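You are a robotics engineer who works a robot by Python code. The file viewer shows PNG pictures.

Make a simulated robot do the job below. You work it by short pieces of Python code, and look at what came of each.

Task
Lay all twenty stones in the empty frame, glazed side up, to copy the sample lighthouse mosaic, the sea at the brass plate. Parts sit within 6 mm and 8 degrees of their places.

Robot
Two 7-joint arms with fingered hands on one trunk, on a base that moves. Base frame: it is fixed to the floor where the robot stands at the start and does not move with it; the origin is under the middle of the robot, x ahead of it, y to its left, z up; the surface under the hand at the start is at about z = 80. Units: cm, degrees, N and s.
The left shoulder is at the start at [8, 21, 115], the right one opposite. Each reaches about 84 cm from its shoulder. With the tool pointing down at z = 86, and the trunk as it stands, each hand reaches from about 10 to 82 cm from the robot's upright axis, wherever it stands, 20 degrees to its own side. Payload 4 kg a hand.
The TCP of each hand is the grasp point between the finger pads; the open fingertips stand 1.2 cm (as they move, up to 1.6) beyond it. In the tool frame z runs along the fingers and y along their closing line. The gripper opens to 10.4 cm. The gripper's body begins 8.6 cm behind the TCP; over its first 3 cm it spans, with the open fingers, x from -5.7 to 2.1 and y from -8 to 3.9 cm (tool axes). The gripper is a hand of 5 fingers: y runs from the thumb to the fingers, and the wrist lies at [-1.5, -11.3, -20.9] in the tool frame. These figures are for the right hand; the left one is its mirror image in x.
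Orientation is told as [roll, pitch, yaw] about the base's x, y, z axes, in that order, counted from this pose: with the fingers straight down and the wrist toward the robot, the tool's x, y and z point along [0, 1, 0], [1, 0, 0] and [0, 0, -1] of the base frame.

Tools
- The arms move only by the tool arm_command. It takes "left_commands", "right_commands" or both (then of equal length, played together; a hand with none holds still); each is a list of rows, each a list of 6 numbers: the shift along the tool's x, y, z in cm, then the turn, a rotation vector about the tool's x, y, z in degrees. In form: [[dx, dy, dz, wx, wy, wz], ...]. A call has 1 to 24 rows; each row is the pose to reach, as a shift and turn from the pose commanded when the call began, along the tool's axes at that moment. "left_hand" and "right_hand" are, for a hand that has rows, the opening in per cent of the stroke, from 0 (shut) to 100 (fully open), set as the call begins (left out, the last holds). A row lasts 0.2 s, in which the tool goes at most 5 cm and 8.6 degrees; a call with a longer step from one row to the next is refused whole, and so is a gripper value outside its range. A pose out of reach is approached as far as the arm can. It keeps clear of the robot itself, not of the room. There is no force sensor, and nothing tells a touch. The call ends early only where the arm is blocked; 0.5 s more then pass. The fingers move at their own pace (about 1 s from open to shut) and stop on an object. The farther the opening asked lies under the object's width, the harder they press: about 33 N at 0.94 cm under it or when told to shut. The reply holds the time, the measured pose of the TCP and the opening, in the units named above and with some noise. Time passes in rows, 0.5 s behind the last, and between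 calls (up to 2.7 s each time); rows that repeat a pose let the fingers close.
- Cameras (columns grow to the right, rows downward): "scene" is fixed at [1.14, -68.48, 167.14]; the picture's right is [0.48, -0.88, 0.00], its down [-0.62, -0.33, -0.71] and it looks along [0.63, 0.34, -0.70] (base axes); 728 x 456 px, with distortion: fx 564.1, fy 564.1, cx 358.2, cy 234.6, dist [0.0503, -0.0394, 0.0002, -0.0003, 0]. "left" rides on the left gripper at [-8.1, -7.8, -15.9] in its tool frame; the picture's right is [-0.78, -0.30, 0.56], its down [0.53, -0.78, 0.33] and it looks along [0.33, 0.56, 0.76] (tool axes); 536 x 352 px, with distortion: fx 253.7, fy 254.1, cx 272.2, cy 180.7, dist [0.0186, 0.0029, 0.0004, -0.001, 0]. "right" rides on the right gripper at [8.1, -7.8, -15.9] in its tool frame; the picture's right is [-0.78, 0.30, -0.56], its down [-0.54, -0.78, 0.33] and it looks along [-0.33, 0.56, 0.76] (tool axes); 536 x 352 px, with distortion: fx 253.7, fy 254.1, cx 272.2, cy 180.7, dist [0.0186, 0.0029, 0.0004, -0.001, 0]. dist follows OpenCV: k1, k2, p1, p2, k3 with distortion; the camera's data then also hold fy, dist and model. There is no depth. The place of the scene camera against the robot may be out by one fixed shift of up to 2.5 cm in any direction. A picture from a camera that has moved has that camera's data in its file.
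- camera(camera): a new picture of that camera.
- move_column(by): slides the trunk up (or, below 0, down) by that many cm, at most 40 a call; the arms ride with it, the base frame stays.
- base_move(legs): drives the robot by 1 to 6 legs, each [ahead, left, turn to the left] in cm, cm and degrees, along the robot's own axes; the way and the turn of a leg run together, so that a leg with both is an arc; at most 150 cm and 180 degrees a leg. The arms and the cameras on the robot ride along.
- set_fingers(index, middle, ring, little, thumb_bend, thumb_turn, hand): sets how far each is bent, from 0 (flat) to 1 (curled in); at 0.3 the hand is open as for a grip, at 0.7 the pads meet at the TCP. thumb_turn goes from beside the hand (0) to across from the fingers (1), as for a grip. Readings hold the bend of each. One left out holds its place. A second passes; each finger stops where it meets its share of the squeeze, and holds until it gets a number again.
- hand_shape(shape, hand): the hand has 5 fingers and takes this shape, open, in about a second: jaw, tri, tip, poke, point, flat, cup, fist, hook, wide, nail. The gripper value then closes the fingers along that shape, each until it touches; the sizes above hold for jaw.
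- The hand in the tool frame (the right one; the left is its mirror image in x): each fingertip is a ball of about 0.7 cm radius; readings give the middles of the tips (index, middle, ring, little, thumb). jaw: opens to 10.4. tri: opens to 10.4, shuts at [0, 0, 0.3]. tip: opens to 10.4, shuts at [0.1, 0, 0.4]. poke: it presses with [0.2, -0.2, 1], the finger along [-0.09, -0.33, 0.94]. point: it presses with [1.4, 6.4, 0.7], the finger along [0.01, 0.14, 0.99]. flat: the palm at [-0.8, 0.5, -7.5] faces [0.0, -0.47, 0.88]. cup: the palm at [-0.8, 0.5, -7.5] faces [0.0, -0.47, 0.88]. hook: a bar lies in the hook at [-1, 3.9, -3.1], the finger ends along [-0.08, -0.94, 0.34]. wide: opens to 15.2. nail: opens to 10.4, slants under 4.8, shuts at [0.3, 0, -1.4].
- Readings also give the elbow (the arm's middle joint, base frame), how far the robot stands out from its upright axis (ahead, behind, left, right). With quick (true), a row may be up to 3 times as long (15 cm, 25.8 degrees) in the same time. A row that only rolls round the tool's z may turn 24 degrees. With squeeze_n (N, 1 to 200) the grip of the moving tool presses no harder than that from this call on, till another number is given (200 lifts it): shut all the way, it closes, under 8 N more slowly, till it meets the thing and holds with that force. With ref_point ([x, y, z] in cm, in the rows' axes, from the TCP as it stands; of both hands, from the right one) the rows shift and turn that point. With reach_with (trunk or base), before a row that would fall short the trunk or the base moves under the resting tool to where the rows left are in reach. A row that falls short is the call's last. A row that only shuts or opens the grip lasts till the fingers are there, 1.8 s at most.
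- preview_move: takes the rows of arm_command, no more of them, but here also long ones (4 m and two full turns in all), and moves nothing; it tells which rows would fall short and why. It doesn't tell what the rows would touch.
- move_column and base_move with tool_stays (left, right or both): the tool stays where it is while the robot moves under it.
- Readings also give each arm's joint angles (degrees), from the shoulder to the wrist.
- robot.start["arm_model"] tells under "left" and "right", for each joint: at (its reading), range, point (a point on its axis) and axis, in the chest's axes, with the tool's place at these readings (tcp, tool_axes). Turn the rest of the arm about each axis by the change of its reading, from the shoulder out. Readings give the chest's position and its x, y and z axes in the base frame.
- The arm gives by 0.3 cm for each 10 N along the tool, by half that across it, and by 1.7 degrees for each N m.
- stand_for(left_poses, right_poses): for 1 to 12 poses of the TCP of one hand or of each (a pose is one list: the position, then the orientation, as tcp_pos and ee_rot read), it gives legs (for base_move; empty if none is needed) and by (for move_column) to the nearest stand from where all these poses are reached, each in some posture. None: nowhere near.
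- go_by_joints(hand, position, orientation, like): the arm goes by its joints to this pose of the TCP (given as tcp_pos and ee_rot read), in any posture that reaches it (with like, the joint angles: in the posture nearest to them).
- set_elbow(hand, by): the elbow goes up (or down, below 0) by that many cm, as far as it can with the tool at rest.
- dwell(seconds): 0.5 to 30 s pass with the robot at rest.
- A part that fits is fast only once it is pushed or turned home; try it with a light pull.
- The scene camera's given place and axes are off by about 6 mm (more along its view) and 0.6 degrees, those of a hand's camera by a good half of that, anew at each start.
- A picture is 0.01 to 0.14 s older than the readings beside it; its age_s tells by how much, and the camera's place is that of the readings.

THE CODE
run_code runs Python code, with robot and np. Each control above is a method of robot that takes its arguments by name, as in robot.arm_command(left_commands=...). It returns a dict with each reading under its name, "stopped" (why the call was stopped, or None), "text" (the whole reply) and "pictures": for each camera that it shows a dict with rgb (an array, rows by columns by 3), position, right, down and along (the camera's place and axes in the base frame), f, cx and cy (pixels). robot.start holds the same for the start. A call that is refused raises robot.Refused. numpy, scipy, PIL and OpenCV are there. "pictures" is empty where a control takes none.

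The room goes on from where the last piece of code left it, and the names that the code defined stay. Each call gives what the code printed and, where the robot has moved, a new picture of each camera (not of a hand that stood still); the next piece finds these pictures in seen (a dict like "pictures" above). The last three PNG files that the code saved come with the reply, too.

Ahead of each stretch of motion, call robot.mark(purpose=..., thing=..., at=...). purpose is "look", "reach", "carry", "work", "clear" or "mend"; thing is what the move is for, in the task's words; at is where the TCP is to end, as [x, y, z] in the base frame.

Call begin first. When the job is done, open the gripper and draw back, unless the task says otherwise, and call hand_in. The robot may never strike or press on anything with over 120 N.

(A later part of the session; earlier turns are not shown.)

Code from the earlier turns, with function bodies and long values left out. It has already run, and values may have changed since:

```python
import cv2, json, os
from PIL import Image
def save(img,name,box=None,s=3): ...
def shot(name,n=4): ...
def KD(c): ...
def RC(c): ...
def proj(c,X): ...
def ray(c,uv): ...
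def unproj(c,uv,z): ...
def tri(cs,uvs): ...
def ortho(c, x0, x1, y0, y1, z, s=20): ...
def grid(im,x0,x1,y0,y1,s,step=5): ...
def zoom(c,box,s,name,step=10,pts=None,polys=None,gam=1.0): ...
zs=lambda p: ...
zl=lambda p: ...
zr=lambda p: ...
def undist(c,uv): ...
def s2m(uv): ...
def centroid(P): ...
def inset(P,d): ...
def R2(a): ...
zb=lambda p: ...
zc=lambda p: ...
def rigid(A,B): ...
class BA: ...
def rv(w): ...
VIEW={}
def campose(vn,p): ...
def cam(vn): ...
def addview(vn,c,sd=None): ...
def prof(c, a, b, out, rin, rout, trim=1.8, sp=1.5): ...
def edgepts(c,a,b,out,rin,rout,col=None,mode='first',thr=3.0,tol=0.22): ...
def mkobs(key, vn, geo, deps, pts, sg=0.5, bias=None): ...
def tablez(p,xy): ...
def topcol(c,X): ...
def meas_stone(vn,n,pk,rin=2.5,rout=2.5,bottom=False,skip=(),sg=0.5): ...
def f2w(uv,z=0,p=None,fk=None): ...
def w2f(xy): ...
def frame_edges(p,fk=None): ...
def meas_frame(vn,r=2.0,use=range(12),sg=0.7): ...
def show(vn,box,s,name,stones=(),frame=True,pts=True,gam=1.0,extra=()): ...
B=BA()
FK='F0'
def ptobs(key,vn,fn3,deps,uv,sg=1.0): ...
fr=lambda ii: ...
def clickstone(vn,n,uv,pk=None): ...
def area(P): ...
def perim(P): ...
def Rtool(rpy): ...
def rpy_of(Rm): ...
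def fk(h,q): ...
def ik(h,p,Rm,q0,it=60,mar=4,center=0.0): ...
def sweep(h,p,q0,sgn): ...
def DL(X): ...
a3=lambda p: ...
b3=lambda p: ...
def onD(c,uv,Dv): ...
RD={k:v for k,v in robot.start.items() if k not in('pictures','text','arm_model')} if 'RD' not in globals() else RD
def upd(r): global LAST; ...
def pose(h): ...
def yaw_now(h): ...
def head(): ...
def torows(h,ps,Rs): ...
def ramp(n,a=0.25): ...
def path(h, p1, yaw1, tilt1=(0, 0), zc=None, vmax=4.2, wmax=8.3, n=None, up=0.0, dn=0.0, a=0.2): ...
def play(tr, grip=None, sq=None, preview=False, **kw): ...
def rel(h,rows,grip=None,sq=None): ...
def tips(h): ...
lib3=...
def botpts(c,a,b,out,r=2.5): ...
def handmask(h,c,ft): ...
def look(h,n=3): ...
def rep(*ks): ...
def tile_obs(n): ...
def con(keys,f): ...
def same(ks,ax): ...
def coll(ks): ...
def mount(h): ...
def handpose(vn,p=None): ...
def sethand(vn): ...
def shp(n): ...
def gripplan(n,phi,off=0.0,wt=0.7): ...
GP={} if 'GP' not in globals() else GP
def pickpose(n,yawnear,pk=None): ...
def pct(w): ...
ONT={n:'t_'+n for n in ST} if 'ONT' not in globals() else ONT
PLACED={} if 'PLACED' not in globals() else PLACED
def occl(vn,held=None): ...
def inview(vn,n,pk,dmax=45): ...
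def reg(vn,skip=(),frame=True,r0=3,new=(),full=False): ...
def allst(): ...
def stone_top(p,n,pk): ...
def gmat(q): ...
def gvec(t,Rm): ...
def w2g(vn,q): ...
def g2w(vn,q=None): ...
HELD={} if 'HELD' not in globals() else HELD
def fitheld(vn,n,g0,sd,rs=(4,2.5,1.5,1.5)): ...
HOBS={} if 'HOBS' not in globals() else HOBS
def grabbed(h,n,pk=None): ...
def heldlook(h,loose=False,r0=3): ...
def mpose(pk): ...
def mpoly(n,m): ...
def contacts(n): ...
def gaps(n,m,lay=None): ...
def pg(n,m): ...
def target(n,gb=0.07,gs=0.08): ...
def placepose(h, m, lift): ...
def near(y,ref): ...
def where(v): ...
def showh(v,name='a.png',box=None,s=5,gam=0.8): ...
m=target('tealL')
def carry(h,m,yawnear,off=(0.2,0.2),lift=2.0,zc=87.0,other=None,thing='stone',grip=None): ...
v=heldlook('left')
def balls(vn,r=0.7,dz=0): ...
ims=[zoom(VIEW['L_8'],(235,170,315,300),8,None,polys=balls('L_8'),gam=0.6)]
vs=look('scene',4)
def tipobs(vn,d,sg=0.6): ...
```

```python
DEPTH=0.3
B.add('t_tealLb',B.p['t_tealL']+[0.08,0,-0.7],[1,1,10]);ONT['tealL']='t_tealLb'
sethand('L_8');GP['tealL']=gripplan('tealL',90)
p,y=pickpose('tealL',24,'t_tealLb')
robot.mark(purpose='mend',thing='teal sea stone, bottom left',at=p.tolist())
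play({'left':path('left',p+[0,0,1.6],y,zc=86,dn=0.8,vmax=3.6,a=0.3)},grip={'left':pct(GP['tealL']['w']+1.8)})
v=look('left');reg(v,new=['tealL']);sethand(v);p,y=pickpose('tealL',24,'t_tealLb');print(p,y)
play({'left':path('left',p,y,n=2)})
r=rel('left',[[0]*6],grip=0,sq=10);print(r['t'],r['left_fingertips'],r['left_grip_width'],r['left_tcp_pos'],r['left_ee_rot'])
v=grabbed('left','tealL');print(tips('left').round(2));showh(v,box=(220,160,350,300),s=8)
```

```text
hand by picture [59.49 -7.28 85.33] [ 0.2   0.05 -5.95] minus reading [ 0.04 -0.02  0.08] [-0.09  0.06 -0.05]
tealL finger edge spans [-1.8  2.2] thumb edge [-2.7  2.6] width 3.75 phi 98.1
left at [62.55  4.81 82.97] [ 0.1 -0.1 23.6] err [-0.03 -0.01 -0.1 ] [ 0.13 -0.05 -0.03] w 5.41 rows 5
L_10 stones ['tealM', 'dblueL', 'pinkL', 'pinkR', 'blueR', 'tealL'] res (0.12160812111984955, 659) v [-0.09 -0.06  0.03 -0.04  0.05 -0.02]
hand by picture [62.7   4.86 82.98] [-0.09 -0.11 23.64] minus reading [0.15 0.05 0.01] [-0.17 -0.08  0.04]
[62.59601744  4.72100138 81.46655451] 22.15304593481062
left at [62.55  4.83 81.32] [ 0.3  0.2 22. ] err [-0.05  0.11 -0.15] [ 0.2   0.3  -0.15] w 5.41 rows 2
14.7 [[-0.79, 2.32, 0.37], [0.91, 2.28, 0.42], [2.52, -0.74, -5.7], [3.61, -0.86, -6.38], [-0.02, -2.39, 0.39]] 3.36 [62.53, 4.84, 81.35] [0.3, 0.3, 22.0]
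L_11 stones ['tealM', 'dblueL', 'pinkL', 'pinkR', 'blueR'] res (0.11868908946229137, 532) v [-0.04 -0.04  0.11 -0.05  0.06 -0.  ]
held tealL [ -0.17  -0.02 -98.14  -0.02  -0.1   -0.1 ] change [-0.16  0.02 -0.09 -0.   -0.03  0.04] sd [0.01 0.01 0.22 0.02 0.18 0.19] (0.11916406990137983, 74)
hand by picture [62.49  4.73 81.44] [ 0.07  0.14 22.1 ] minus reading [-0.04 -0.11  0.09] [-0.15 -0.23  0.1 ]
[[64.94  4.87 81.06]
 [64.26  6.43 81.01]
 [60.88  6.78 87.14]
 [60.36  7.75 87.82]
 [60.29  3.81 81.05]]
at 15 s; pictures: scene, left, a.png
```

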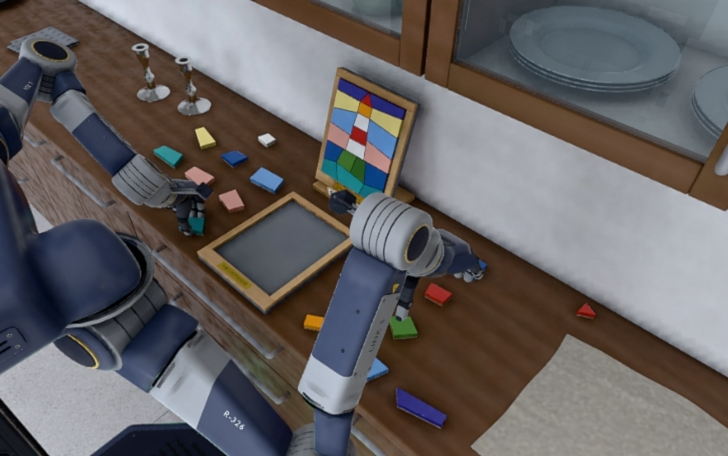

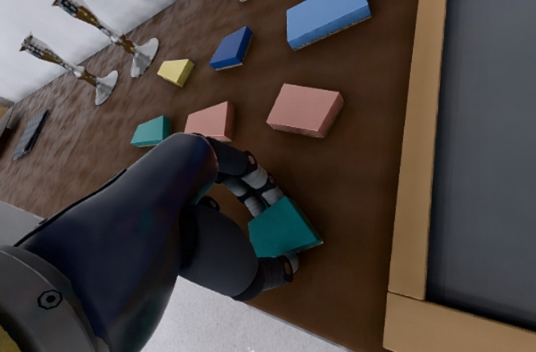

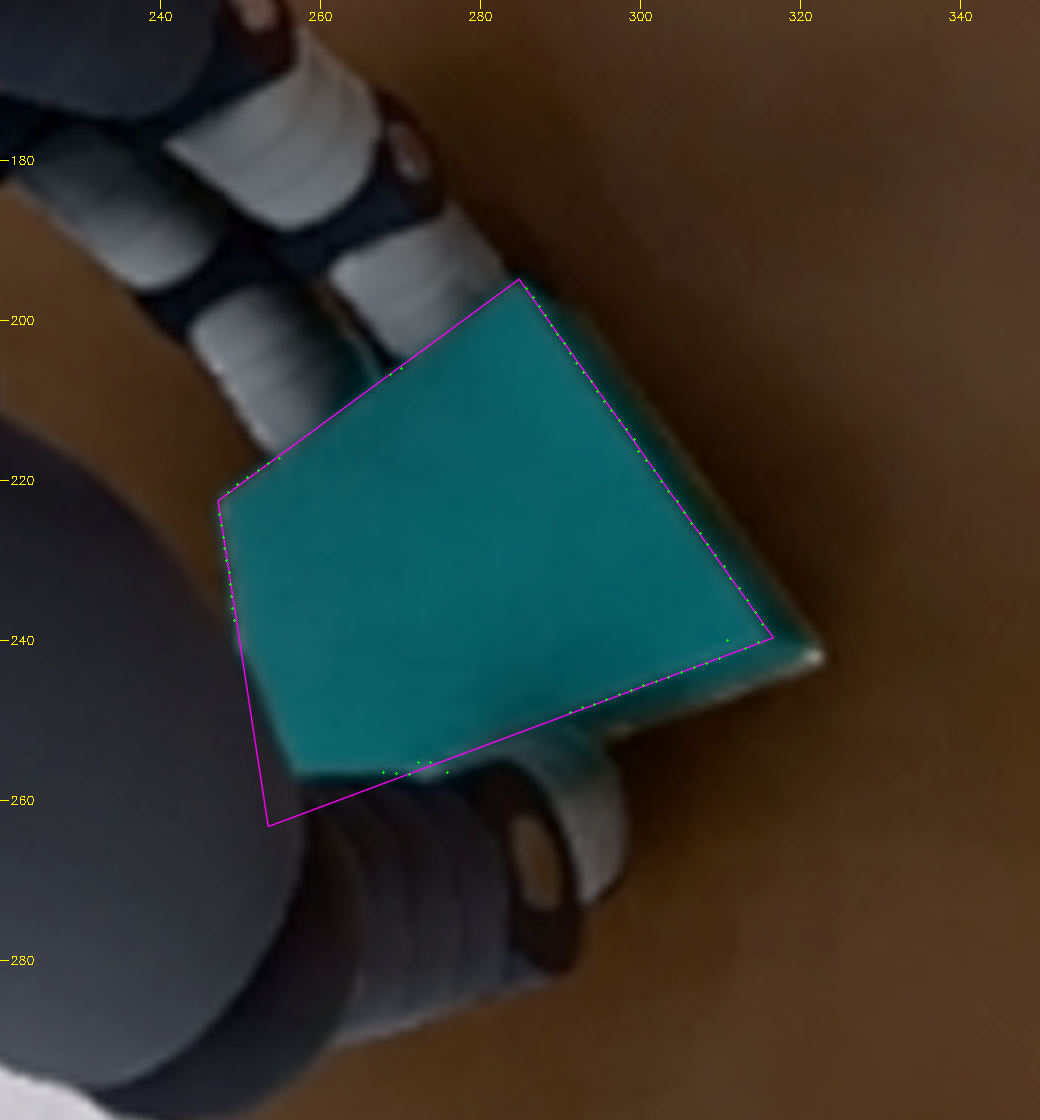

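```python
m=target('tealL')
robot.mark(purpose='carry',thing='teal sea stone, bottom left',at=placepose('left',m,0.3)[0].round(2).tolist())
r=rel('left',[[0,0,-0.4,0,0,0],[0,0,-1.2,0,0,0],[0,0,-2.2,0,0,0]]);print(r['left_grip_width'],r['left_fingertips'],r['left_bend'])
v=heldlook('left');print(g2w(v).round(2));showh(v,box=(220,160,350,300),s=8)
```

```text
tealL off [-0.05 -0.   -0.03] B:rim(0.07,0.07) L:rim(0.08,0.08)
3.3 [[-0.79, 2.32, 0.37], [0.81, 2.17, 0.45], [2.51, -0.7, -6.42], [3.61, -0.7, -6.84], [-0.02, -2.39, 0.39]] [0.58, 0.58, 1.0, 1.0, 0.57, 1.0]
held tealL [ -0.08   0.01 -97.26  -0.03  -0.65   0.19] change [ 0.09  0.03  0.88 -0.01 -0.55  0.29] sd [0.02 0.01 0.25 0.03 0.44 0.53] (0.38334030544341086, 72)
L_12 stones ['dblueL', 'pinkL', 'pinkR', 'blueR'] res (0.12096313521076169, 502) v [ 0.1   0.09 -0.18 -0.01  0.07 -0.03]
hand by picture [62.65  4.74 83.69] [ 0.05  0.18 22.08] minus reading [-0.07 -0.04  0.08] [-0.13 -0.08  0.08]
[ 62.58   4.72 -75.18  83.65  -0.69   0.12]
at 16 s; pictures: scene, left, a.png
```

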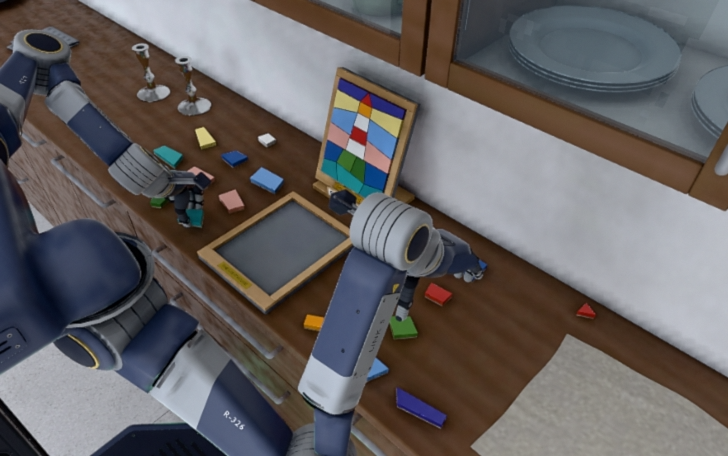

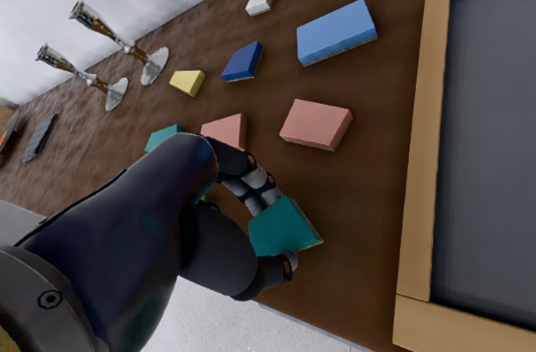

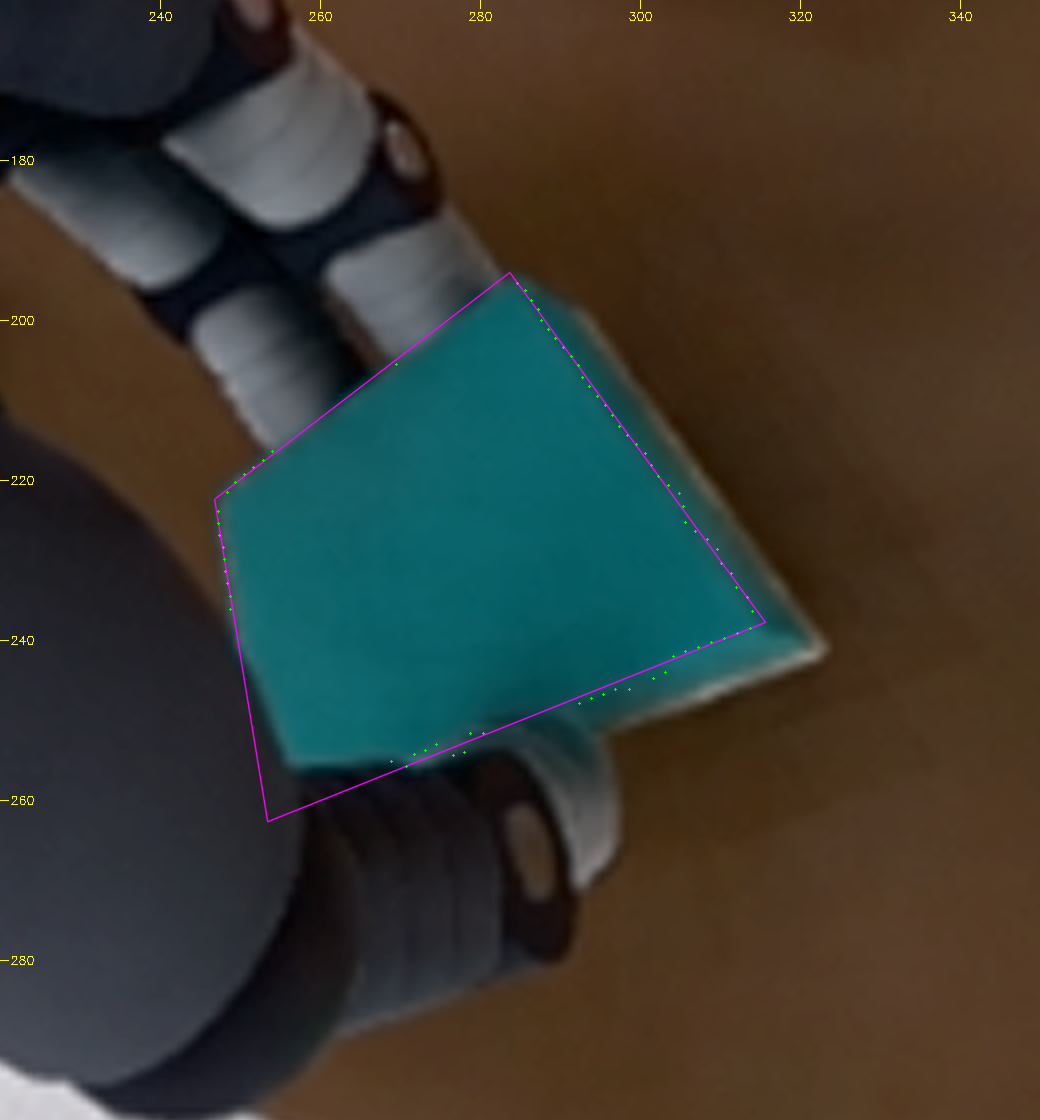

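```python
src=lib3[lib3.index('def handmask'):lib3.index('NV=')].replace("(212,195),(224,205),(250,225),(264,255),(262,285)","(212,195),(222,208),(238,220),(251,240),(259,265),(260,285)").replace("((t,mid,.78,1.0),(mid,base,1.0,1.2))","((t,mid,.66,0.85),(mid,base,.85,1.1))").replace("Rm[2])+1.5","Rm[2])+0.5").replace("(335,198),(305,215),(287,240),(280,270)","(332,195),(322,208),(306,220),(293,240),(285,265),(284,285)").replace("def handmask(h,c,ft):","def handmask(h,c,ft,only=(0,1,4)):").replace("        t=np.array(ft[i])","        if i not in only:continue\n        t=np.array(ft[i])").replace("(4,(0,-4.3,-5.5))","(4,(0,-3.9,-5.0))")
exec(src)
def fitheld(vn,n,g0,sd,rs=(4,2.5,1.5,1.5)):
    pk='g_'+vn;B.add(pk,g0,sd);occl(vn);c=VIEW[vn];c['mask']=handmask(c['name'],c,c['ft'],(4,))
    for r_ in rs:
        k=meas_stone(vn,n,pk,r_,r_,bottom=r_<2);res=B.solve([pk],[(vn,n,pk)],hub=1.2 if r_>2 else .35)
    s=B.sd[pk].copy();q=B.p[pk].copy();o=B.obs.pop((vn,n,pk));HOBS[(vn,n,pk)]=o;occl(vn)
    print('held',n,q.round(2),'change',(q-g0).round(2),'sd',s.round(2),np.round(res,2));HELD[VIEW[vn]['name']]=(n,q,vn);return q
def carry(h,m,yawnear,off=(0.2,0.2),lift=2.0,zc=86.5,other=None,thing='stone',grip=None,up=1.2,pre=True):
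    p,e=placepose(h,m+np.r_[off,0],lift);y=near(e[2],yawnear)
    robot.mark(purpose='carry',thing=thing,at=placepose(h,m,0.5)[0].round(2).tolist())
    P=path(h,p,y,e[:2],zc=zc,up=up,dn=0.8,vmax=3.6,a=0.25)
    if pre:
        p0,R0=pose(h);P=np.r_[[np.r_[p0+[0,0,0.4],rpy_of(R0)[:2],yaw_now(h)]],P]
    tr={h:P}
    if other:tr.update(other)
    play(tr,grip=grip)
carry('left',m,-6,zc=86,thing='teal sea stone, bottom left',up=0,pre=False)
v=heldlook('left');where(v);showh(v,box=(220,160,380,310),s=7)
```

```text
left at [59.24 -7.36 84.41] [ 0.9 -0.3 -7.4] err [-0.09 -0.02 -0.29] [ 0.24 -0.14 -0.09] w 3.16 rows 5
held tealL [ -0.11  -0.07 -98.68  -0.04  -0.44   0.58] change [-0.04 -0.08 -1.42 -0.01  0.21  0.38] sd [0.02 0.01 0.23 0.03 0.4  0.4 ] [ 0.28 91.  ]
L_13 stones ['blueR'] res (0.11655389737067907, 501) v [-0.03 -0.05 -0.02 -0.11 -0.03 -0.15]
hand by picture [59.15 -7.33 84.51] [ 0.76 -0.28 -7.  ] minus reading [-0.09  0.03  0.1 ] [-0.14  0.04  0.4 ]
tealL off [ 0.27 -0.   -1.14] B:rim(0.12,0.01) L:rim(0.43,0.37)
  underside over floor 1.80 tilt 0.4 0.3 tips over stones [0.77 0.72 0.74]
at 17 s; pictures: scene, left, a.png
```

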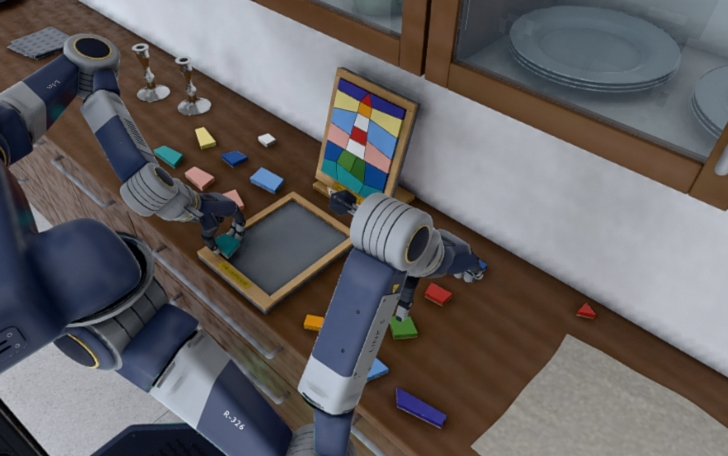

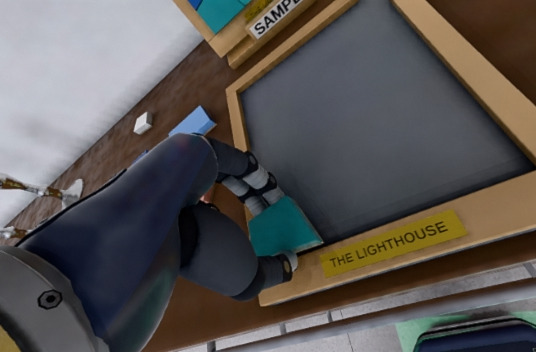

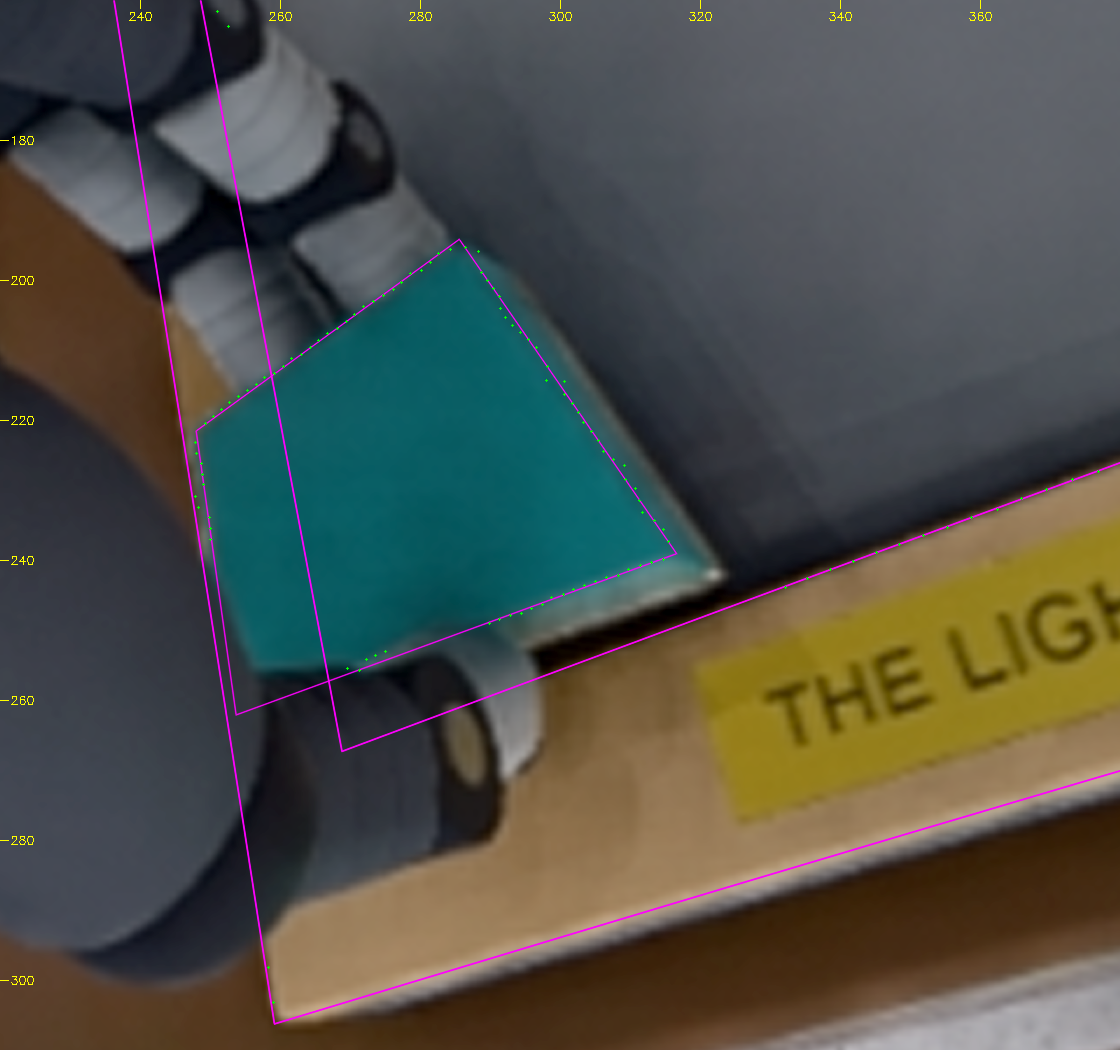

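```python
def goplace(h,m,lift,off=(0,0),n=2,via=None):
    p,e=placepose(h,m+np.r_[off,0],lift);y=near(e[2],yaw_now(h))
    if via is None: P=path(h,p,y,e[:2],n=n)
    else:
        P=[]
        for o,l in via:
            p1,e1=placepose(h,m+np.r_[o,0],l);P.append(np.r_[p1,e1[:2],y])
        P=np.array(P+[np.r_[p,e[:2],y]])
    play({h:P})
goplace('left',m,0.9,(0.08,0.08))
v=heldlook('left');where(v);showh(v,box=(220,160,380,310),s=7)
```

```text
left at [59.35 -7.13 83.6 ] [ 0.5 -0.6 -6.2] err [ 0.06 -0.01 -0.01] [ 0.06 -0.03 -0.32] w 3.15 rows 2
held tealL [ -0.1   -0.07 -98.52  -0.05  -0.52   1.02] change [ 0.02  0.    0.16 -0.01 -0.08  0.44] sd [0.02 0.01 0.24 0.03 0.38 0.41] [ 0.31 94.  ]
L_14 stones ['blueR'] res (0.13635866171079447, 481) v [ 0.03  0.01 -0.1   0.    0.01 -0.07]
hand by picture [59.34 -7.08 83.72] [ 0.38 -0.6  -6.21] minus reading [-0.01  0.05  0.12] [-0.12  0.01 -0.01]
tealL off [-0.03  0.13 -0.2 ] B:rim(0.22,0.20) L:rim(0.11,0.10)
  underside over floor 1.00 tilt -0.1 0.4 tips over stones [-0.01 -0.07 -0.06]
at 18 s; pictures: scene, left, a.png
```

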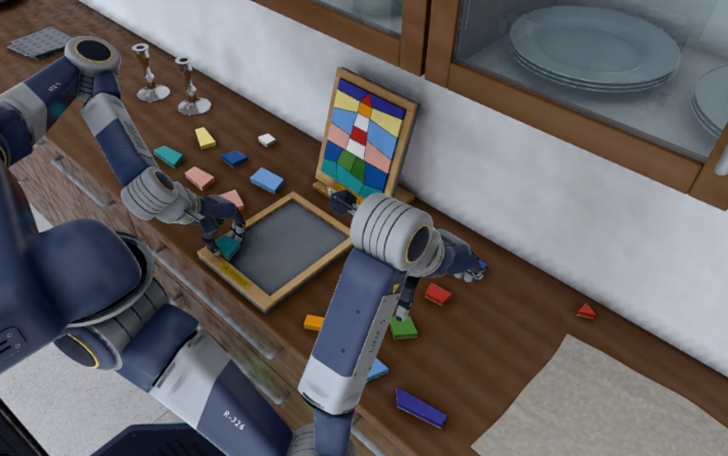

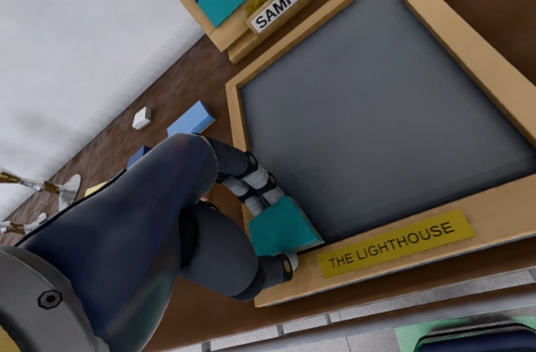

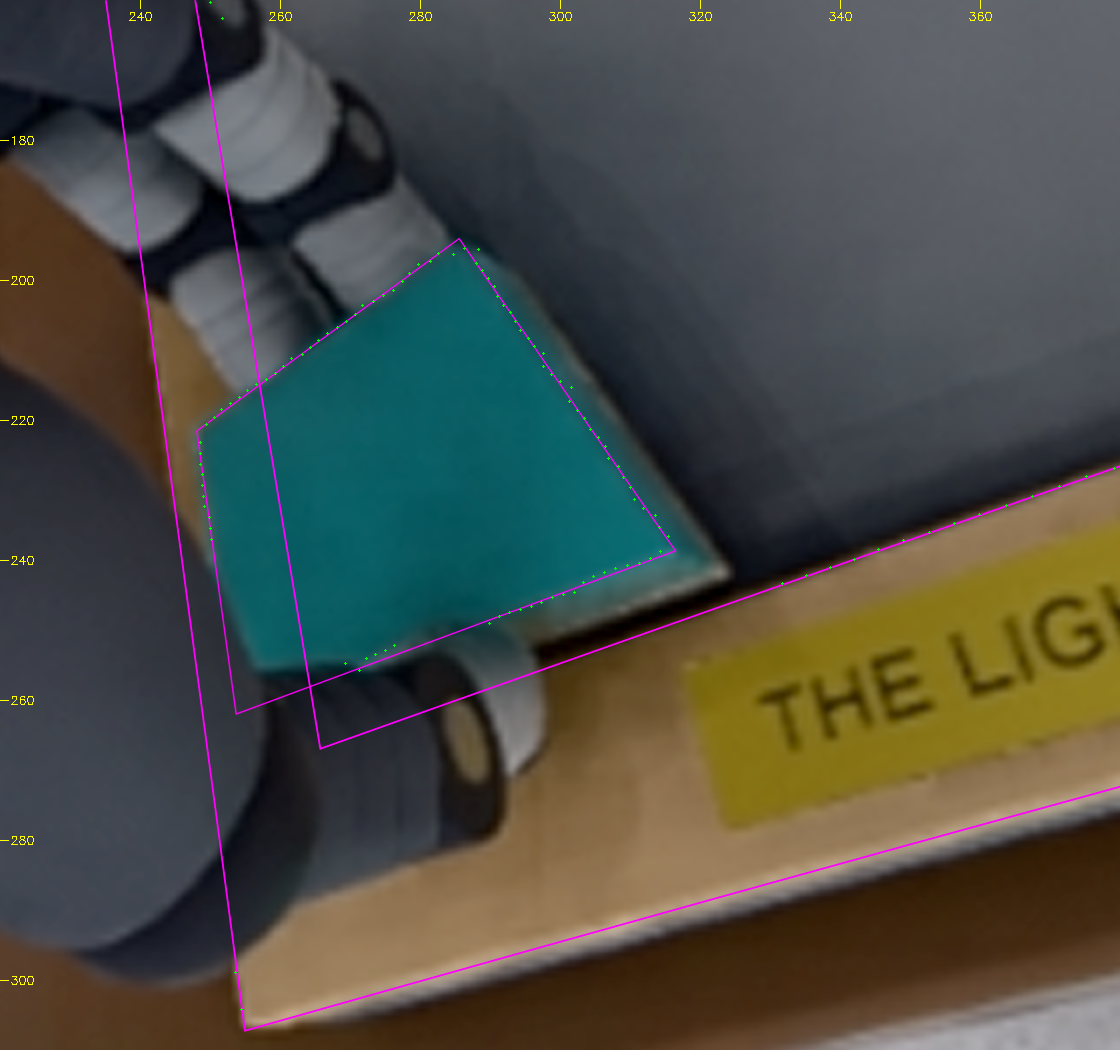

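```python
goplace('left',m,0.45,via=[((0.04,0.1),0.5)])
v=heldlook('left');mh=where(v)
def release(h,n,extra=1.0):
    w=RD[h+'_grip_width'];robot.mark(purpose='clear',thing=NAME.get(n,n),at=(pose(h)[0]+[0,0,3]).round(2).tolist())
    q=g2w(HELD[h][2]);r=rel(h,[[0]*6],grip=pct(GP[n]['w']+extra));HELD.pop(h)
    B.add('p_'+n,q[:3],[1,1,10]);PLACED[n]='p_'+n
    v=look(h);reg(v,new=[n],r0=4);sethand(v);pg(n,mpose('p_'+n));return v
NAME=dict(tealL='teal sea stone, bottom left',tealM='teal sea stone, bottom middle',tealR='teal sea stone, bottom right',dblueL='dark blue sea stone, left',dblueR='dark blue sea stone, right',greenL='light green rock stone',greenR='dark green rock stone',pinkL='pink sky stone, left',pinkR='pink sky stone, right',white2='lower white tower stone',red='red tower stone',white1='upper white tower stone',blueL='light blue sky stone, left',blueR='light blue sky stone, right',yellowL='yellow beam stone, left',yellowR='yellow beam stone, right',orange='orange lamp stone',indigoL='indigo sky stone, left',indigoR='indigo sky stone, right',roof='red roof stone')
v=release('left','tealL');print(RD['left_fingertips'],RD['t']);showh(v,box=(220,160,380,310),s=7)
```

```text
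left at [59.36 -7.   83.16] [ 0.6 -0.8 -5.7] err [ 0.14  0.02 -0.01] [0.1  0.21 0.35] w 3.14 rows 2
held tealL [ -0.09  -0.06 -98.07  -0.05  -0.5    0.97] change [ 0.    0.01  0.45  0.    0.02 -0.04] sd [0.02 0.01 0.25 0.03 0.37 0.41] [ 0.28 95.  ]
L_15 stones ['blueR'] res (0.1260887376995725, 473) v [-0.03  0.   -0.06  0.07 -0.08 -0.12]
hand by picture [59.25 -7.09 83.31] [ 0.56 -0.88 -5.59] minus reading [-0.11 -0.09  0.15] [-0.05 -0.07  0.11]
tealL off [-0.    0.05  0.88] B:rim(0.09,0.17) L:rim(0.10,0.16)
  underside over floor 0.60 tilt 0.1 0.1 tips over stones [-0.41 -0.4  -0.48]
L_16 stones ['blueR', 'tealL'] res (0.14963047919773953, 452) v [-0.04  0.01  0.05  0.01 -0.01  0.05]
hand by picture [59.36 -7.12 83.31] [ 0.45 -0.61 -5.6 ] minus reading [-0.02 -0.01  0.08] [0.06 0.08 0.11]
tealL off [0.08 0.25 0.05] B:rim(0.33,0.33) L:rim(0.21,0.22)
[[-0.77, 3.22, 0.41], [0.93, 3.21, 0.37], [2.55, -0.65, -5.6], [3.51, -0.79, -6.15], [-0.08, -3.42, 0.37]] 20.4
at 20 s; pictures: scene, left, a.png
```

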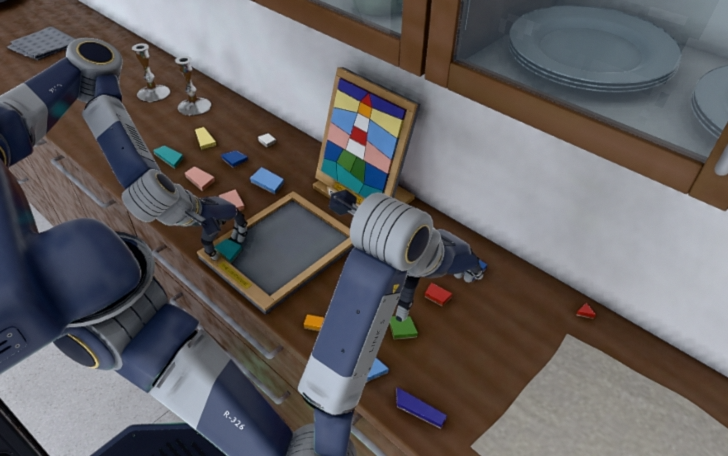

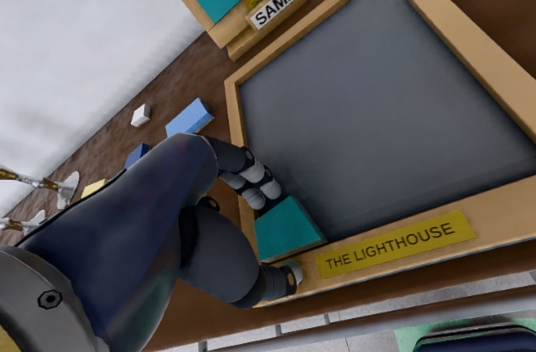

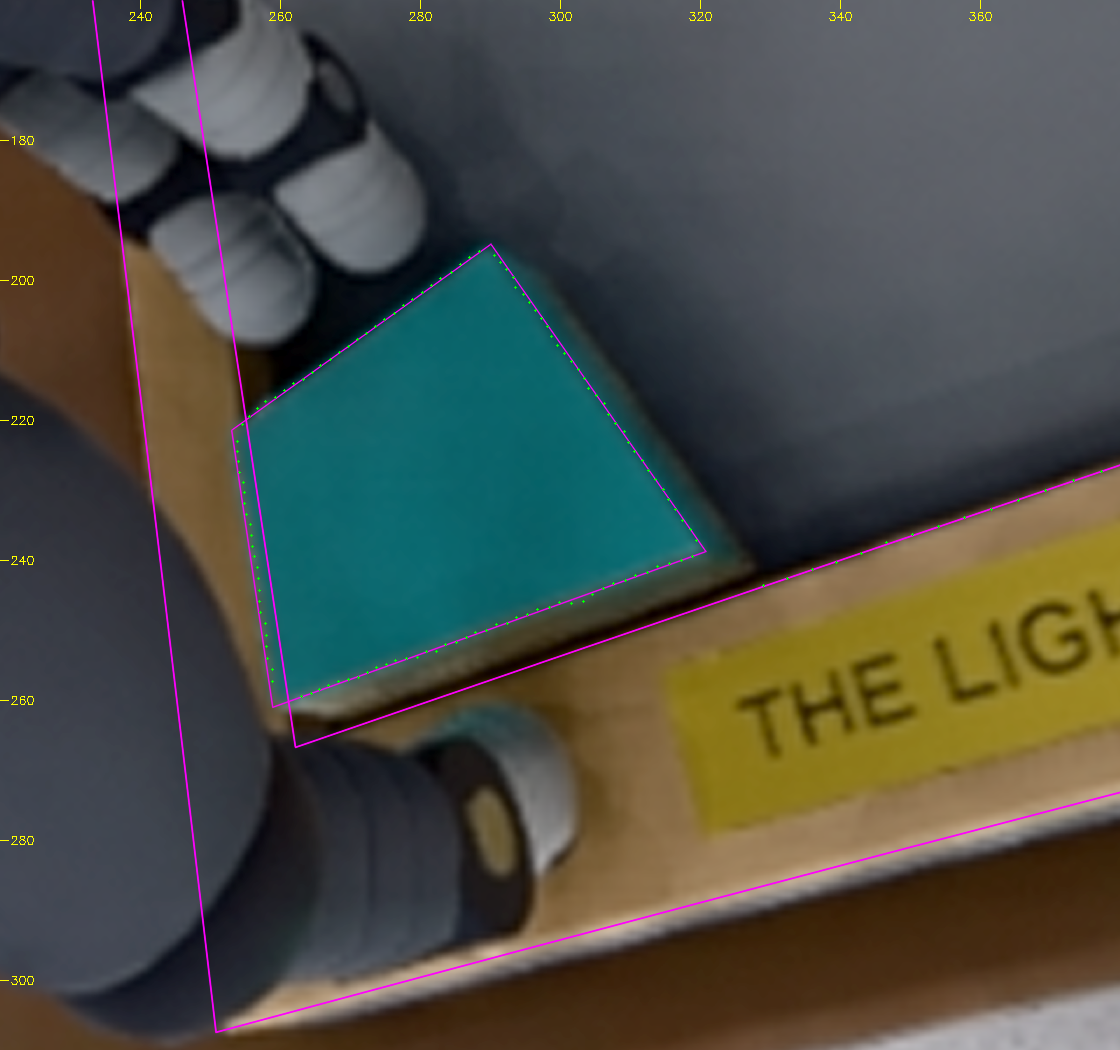

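```python
def scenelook(n=6,skip=()):
    vs=look('scene',n);c=VIEW[vs];m=np.zeros(c['rgb'].shape[:2],np.uint8);cc=cam(vs)
    for h in('left','right'):
        p,Rt=pose(h);sx=-1 if h=='left' else 1;T=tips(h);wr=p+Rt@[-1.5*sx,-11.3,-20.9];palm=p+Rt@[-1.5*sx,-1.5,-10];el=np.array(RD[h+'_elbow'])
        segs=[(T[0],p+Rt@[.9*sx,3.2,-5],.75,1.3),(T[1],p+Rt@[-.9*sx,3.2,-5],.75,1.3),(T[4],p+Rt@[0,-4,-5],.75,1.3),(p+Rt@[0,3,-5],palm,2,4.5),(p+Rt@[0,-4,-5],palm,1.8,4.5),(T[2],palm,1.3,3),(T[3],palm,1.3,3),(palm,wr,5,5.5),(wr,el,5.2,5.5),(p+Rt@[8.1*sx,-7.8,-15.9],p+Rt@[0,-7,-15],3.2,2)]
        for a,b,r0,r1 in segs:
            for s in np.linspace(0,1,14):
                X=a+s*(b-a);u=proj(cc,X)
                if u[0]>-5000:cv2.circle(m,(int(u[0]+.5),int(u[1]+.5)),int((r0+s*(r1-r0))*564/((X-cc['position'])@cc['along'])+.5),1,-1)
    c['mask']=m>0
    for r_ in(2,1.5):
        for nn,pk in PLACED.items():
            if nn not in skip and inview(vs,nn,pk):meas_stone(vs,nn,pk,r_,1.5)
        meas_frame(vs,1.5,use=range(8))
    return vs
vs=scenelook();print(B.solve(it=4));rep('tz','fz','rz','h','g','fd','F0','cam_left');pg('tealL',mpose('p_tealL'))
q=B.p['p_tealL'];B.add('x_tmp',np.r_[q,B.p['fz'][0]+B.p['h'][0],0,0],[1,1,10,1,.01,.01])
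for vn in(vs,v):meas_stone(vn,'tealL','x_tmp',1.5,1.5)
B.solve(['x_tmp']);rep('x_tmp');print(B.p['fz']+B.p['h'])
for k in [k for k in B.obs if k[-1]=='x_tmp']:del B.obs[k]
show(vs,(190,200,290,290),12,'a.png',allst())
```

```text
(0.12018213854753075, 11114)
tz [80.09] [0.07]
fz [81.32] [0.07]
rz [82.] [0.07]
h [1.3] [0.]
g [0.12] [0.01]
fd [18.18 22.17  1.58  1.61  2.59] [0.02 0.03 0.   0.01 0.02]
F0 [  66.44  -15.79 -104.52] [0.05 0.03 0.07]
cam_left [-0.01 -0.08  0.14 -0.3   0.51  0.16] [0.02 0.03 0.06 0.06 0.04 0.06]
tealL off [ 0.09  0.25 -0.  ] B:rim(0.34,0.33) L:rim(0.23,0.24)
x_tmp [  59.4    -7.24 -104.52   82.52   -0.     -0.  ] [0.02 0.02 0.19 0.03 0.01 0.01]
[82.61709808]
at 20 s; pictures: a.png
```

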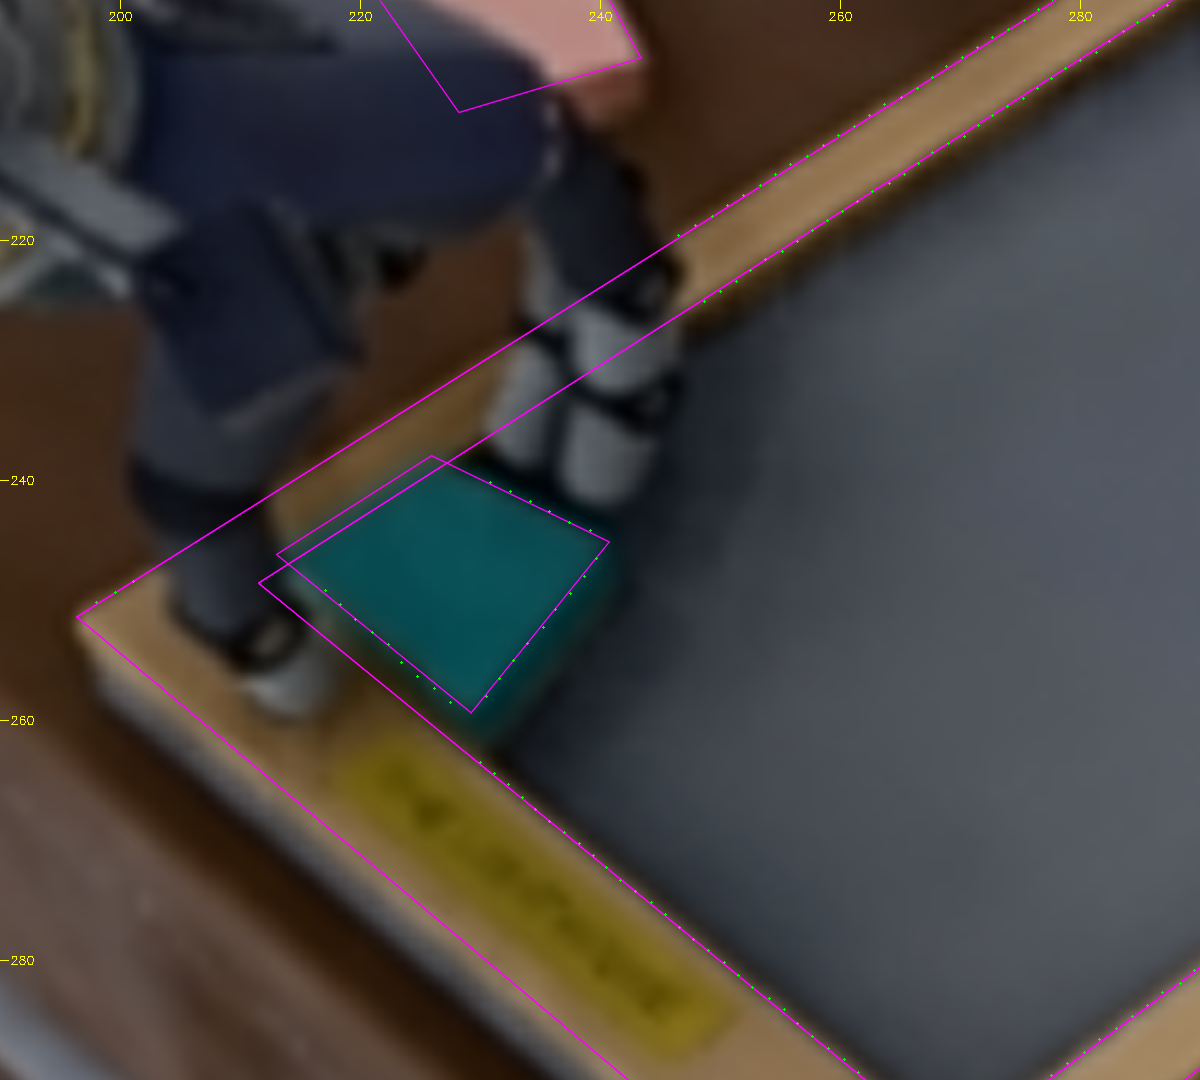

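```python
for k in list(B.obs):
    if len(k)==3 and k[1]=='frame':meas_frame(k[0],1.5,use=range(8))
print(B.solve(it=3));rep('tz','fz','rz','h','g','fd');pg('tealL',mpose('p_tealL'));sethand(v)
def fvec(d): return R2(B.p[FK][2])@np.asarray(d,float)
def renew(n):
    k=PLACED[n];k2=k+'+';B.add(k2,B.p[k],[1,1,10]);PLACED[n]=k2;return k2
def snug(h,n,d,fingers=(0,1),dz=0,reff=0.58,extra=0.05,look_=True):
    # push the laid stone by d (mosaic axes) with the open fingertips
    d=np.array(d,float);P=mpoly(n,mpose(PLACED[n]));T=tips(h)[list(fingers)];top=B.p['fz'][0]+B.p['h'][0];u=w2f(T);p,Rt=pose(h)
    E=np.roll(P,-1,0)-P;N=np.c_[E[:,1],-E[:,0]]/np.linalg.norm(E,axis=1,keepdims=True);i=np.argmax(((u.mean(0)-P)*N).sum(1))
    hz=np.clip(T[:,2]+dz-top,0,0.5);fr=((u-P[i])@N[i]-np.sqrt(reff**2-hz**2));print('free',fr.round(2),'over top',hz.round(2));fr=fr.mean()
    a=p+np.r_[fvec(-N[i]*fr),dz];b=a+np.r_[fvec(d*(1+extra/np.linalg.norm(d))),0];e=rpy_of(Rt);y=yaw_now(h)
    robot.mark(purpose='work',thing=NAME[n],at=b.round(2).tolist())
    play({h:np.array([np.r_[a,e[:2],y],np.r_[b,e[:2],y]])})
    k=renew(n);B.p[k][:2]+=fvec(d)*0.7
    v=look(h);reg(v,new=[n],r0=3);sethand(v);pg(n,mpose(k));return v
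v=snug('left','tealL',(-0.15,-0.35),dz=-0.1);showh(v,box=(220,160,380,310),s=7)
```

```text
(0.11282626610872445, 10162)
tz [80.09] [0.07]
fz [81.2] [0.08]
rz [82.01] [0.07]
h [1.3] [0.]
g [0.12] [0.01]
fd [18.18 22.15  1.57  1.63  2.59] [0.02 0.03 0.   0.01 0.02]
tealL off [0.03 0.31 0.01] B:rim(0.38,0.38) L:rim(0.17,0.18)
hand by picture [59.37 -7.12 83.28] [ 0.46 -0.63 -5.61] minus reading [-0.01 -0.01  0.05] [0.06 0.06 0.09]
free [0.67 0.78] over top [0.3  0.36]
left at [58.47 -6.96 83.28] [ 0.3 -0.7 -5.6] err [ 0.17 -0.14  0.1 ] [-0.16 -0.05  0.01] w 4.88 rows 2
L_18 stones ['blueR', 'tealL'] res (0.12484661688047789, 461) v [-0.02  0.01 -0.03 -0.03 -0.01 -0.05]
hand by picture [58.45 -6.98 83.31] [ 0.32 -0.74 -5.51] minus reading [-0.02 -0.02  0.03] [ 0.02 -0.04  0.09]
tealL off [ 0.06  0.01 -0.39] B:rim(0.10,0.06) L:rim(0.21,0.19)
at 21 s; pictures: scene, left, a.png
```

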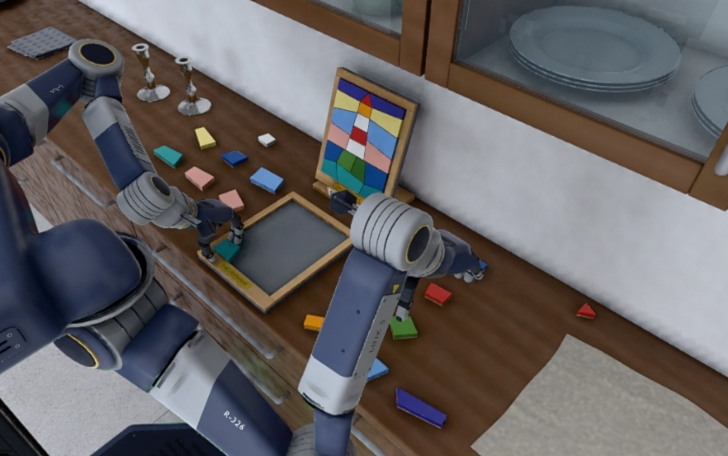

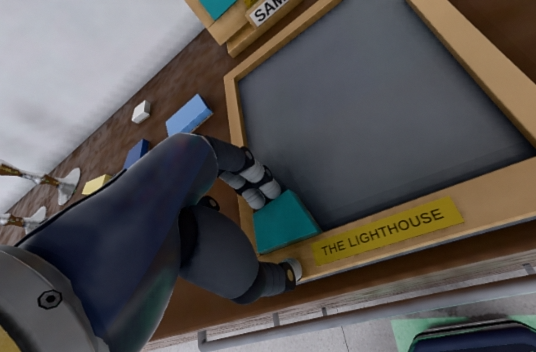

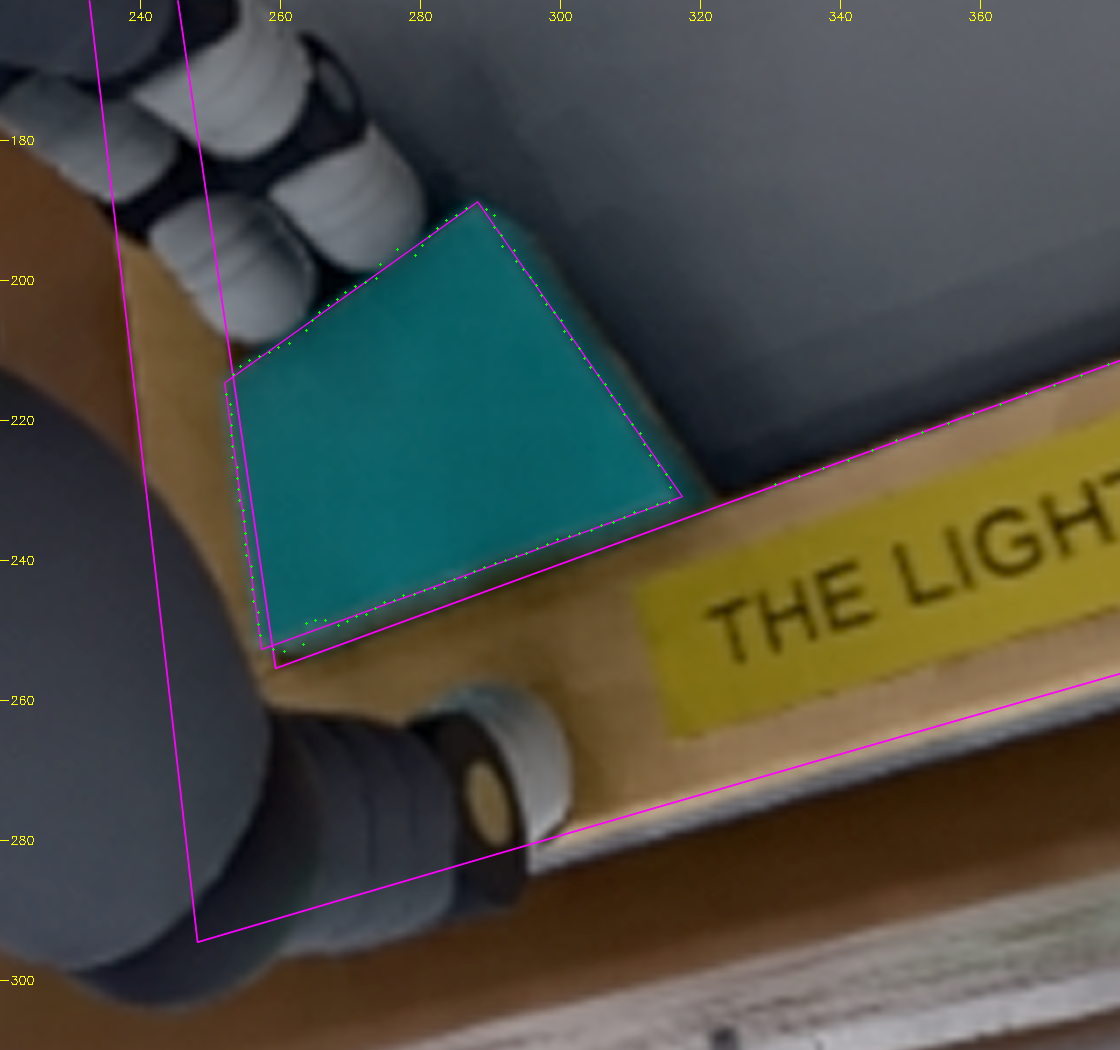

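```python
G0={}
def reachpath(h,n,yawnear,zc=86.5,up=1.5,hov=1.7):
    p,y=pickpose(n,yawnear,ONT[n]);return path(h,p+[0,0,hov],y,zc=zc,up=up,dn=0.8,vmax=4.2,a=0.25),p
def reach(h,n,yawnear,extra=1.8,other=None,**kw):
    P,p=reachpath(h,n,yawnear,**kw);robot.mark(purpose='reach',thing=NAME[n],at=p.round(2).tolist());w=GP[n]['w']+extra
    tr={h:P}
    if other:tr.update(other)
    play(tr,grip={h:pct(w)} if w>RD[h+'_grip_width']+0.3 else None);return hover(h,n)
def hover(h,n,full=True):
    v=look(h);reg(v,full=full);sethand(v);p,y=pickpose(n,yaw_now(h),ONT[n]);print('to go',(p-pose(h)[0]).round(2),round(y-yaw_now(h),1));return v
def grab(h,n,sq=10,extra=1.8):
    p,y=pickpose(n,yaw_now(h),ONT[n]);w=GP[n]['w']+extra
    robot.mark(purpose='reach',thing=NAME[n],at=p.round(2).tolist())
    play({h:path(h,p,y,n=2)},grip={h:pct(w)} if abs(w-RD[h+'_grip_width'])>0.8 else None)
    r=rel(h,[[0]*6],grip=0,sq=sq);print('width',r[h+'_grip_width'],'of',round(GP[n]['w'],2),np.array(r[h+'_fingertips'])[[0,1,4]].tolist())
    v=grabbed(h,n);G0[h]=HELD[h][1].copy();print('tip centres under top',(B.p['tz'][0]+B.p['h'][0]-tips(h)[[0,1,4],2]).round(2));return v
def heldlook(h,loose=False,r0=3):
    n,q,_=HELD[h];q=q.copy();q[3:]=G0[h][3:];v=look(h);fitheld(v,n,q,[.15,.15,2,.03,.5,.5] if not loose else [.5,.5,8,.3,5,5]);occl(v,(n,'g_'+v));reg(v,r0=r0);sethand(v);return v
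def meas_frame_(vn,r=2.0,use=range(8),sg=0.7,_f=meas_frame): return _f(vn,r,range(8),sg)
meas_frame=meas_frame_
GP['tealR']=gripplan('tealR',90)
v=reach('left','tealR',-30);showh(v,box=(200,140,400,320),s=6)
```

```text
tealR finger edge spans [-2.9  2.3] thumb edge [-2.4  3.4] width 3.33 phi 97.1
left at [66.28 20.38 86.13] [  0.4  -0.4 -22. ] err [-2.43 -8.68  2.99] [ 0.2  -0.53  5.04] w 4.84 rows 12
L_19 stones ['dblueL', 'greenR', 'pinkL', 'pinkR', 'blueR'] res (0.15187010956298244, 576) v [ 0.03  0.03 -0.01  0.01  0.02  0.02]
full (0.1150906264176287, 11199)
hand by picture [66.3  20.41 86.22] [  0.41  -0.44 -22.04] minus reading [0.02 0.03 0.09] [-0.01 -0.04 -0.04]
to go [ 2.43  8.64 -4.77] -5.0
at 25 s; pictures: scene, left, a.png
```

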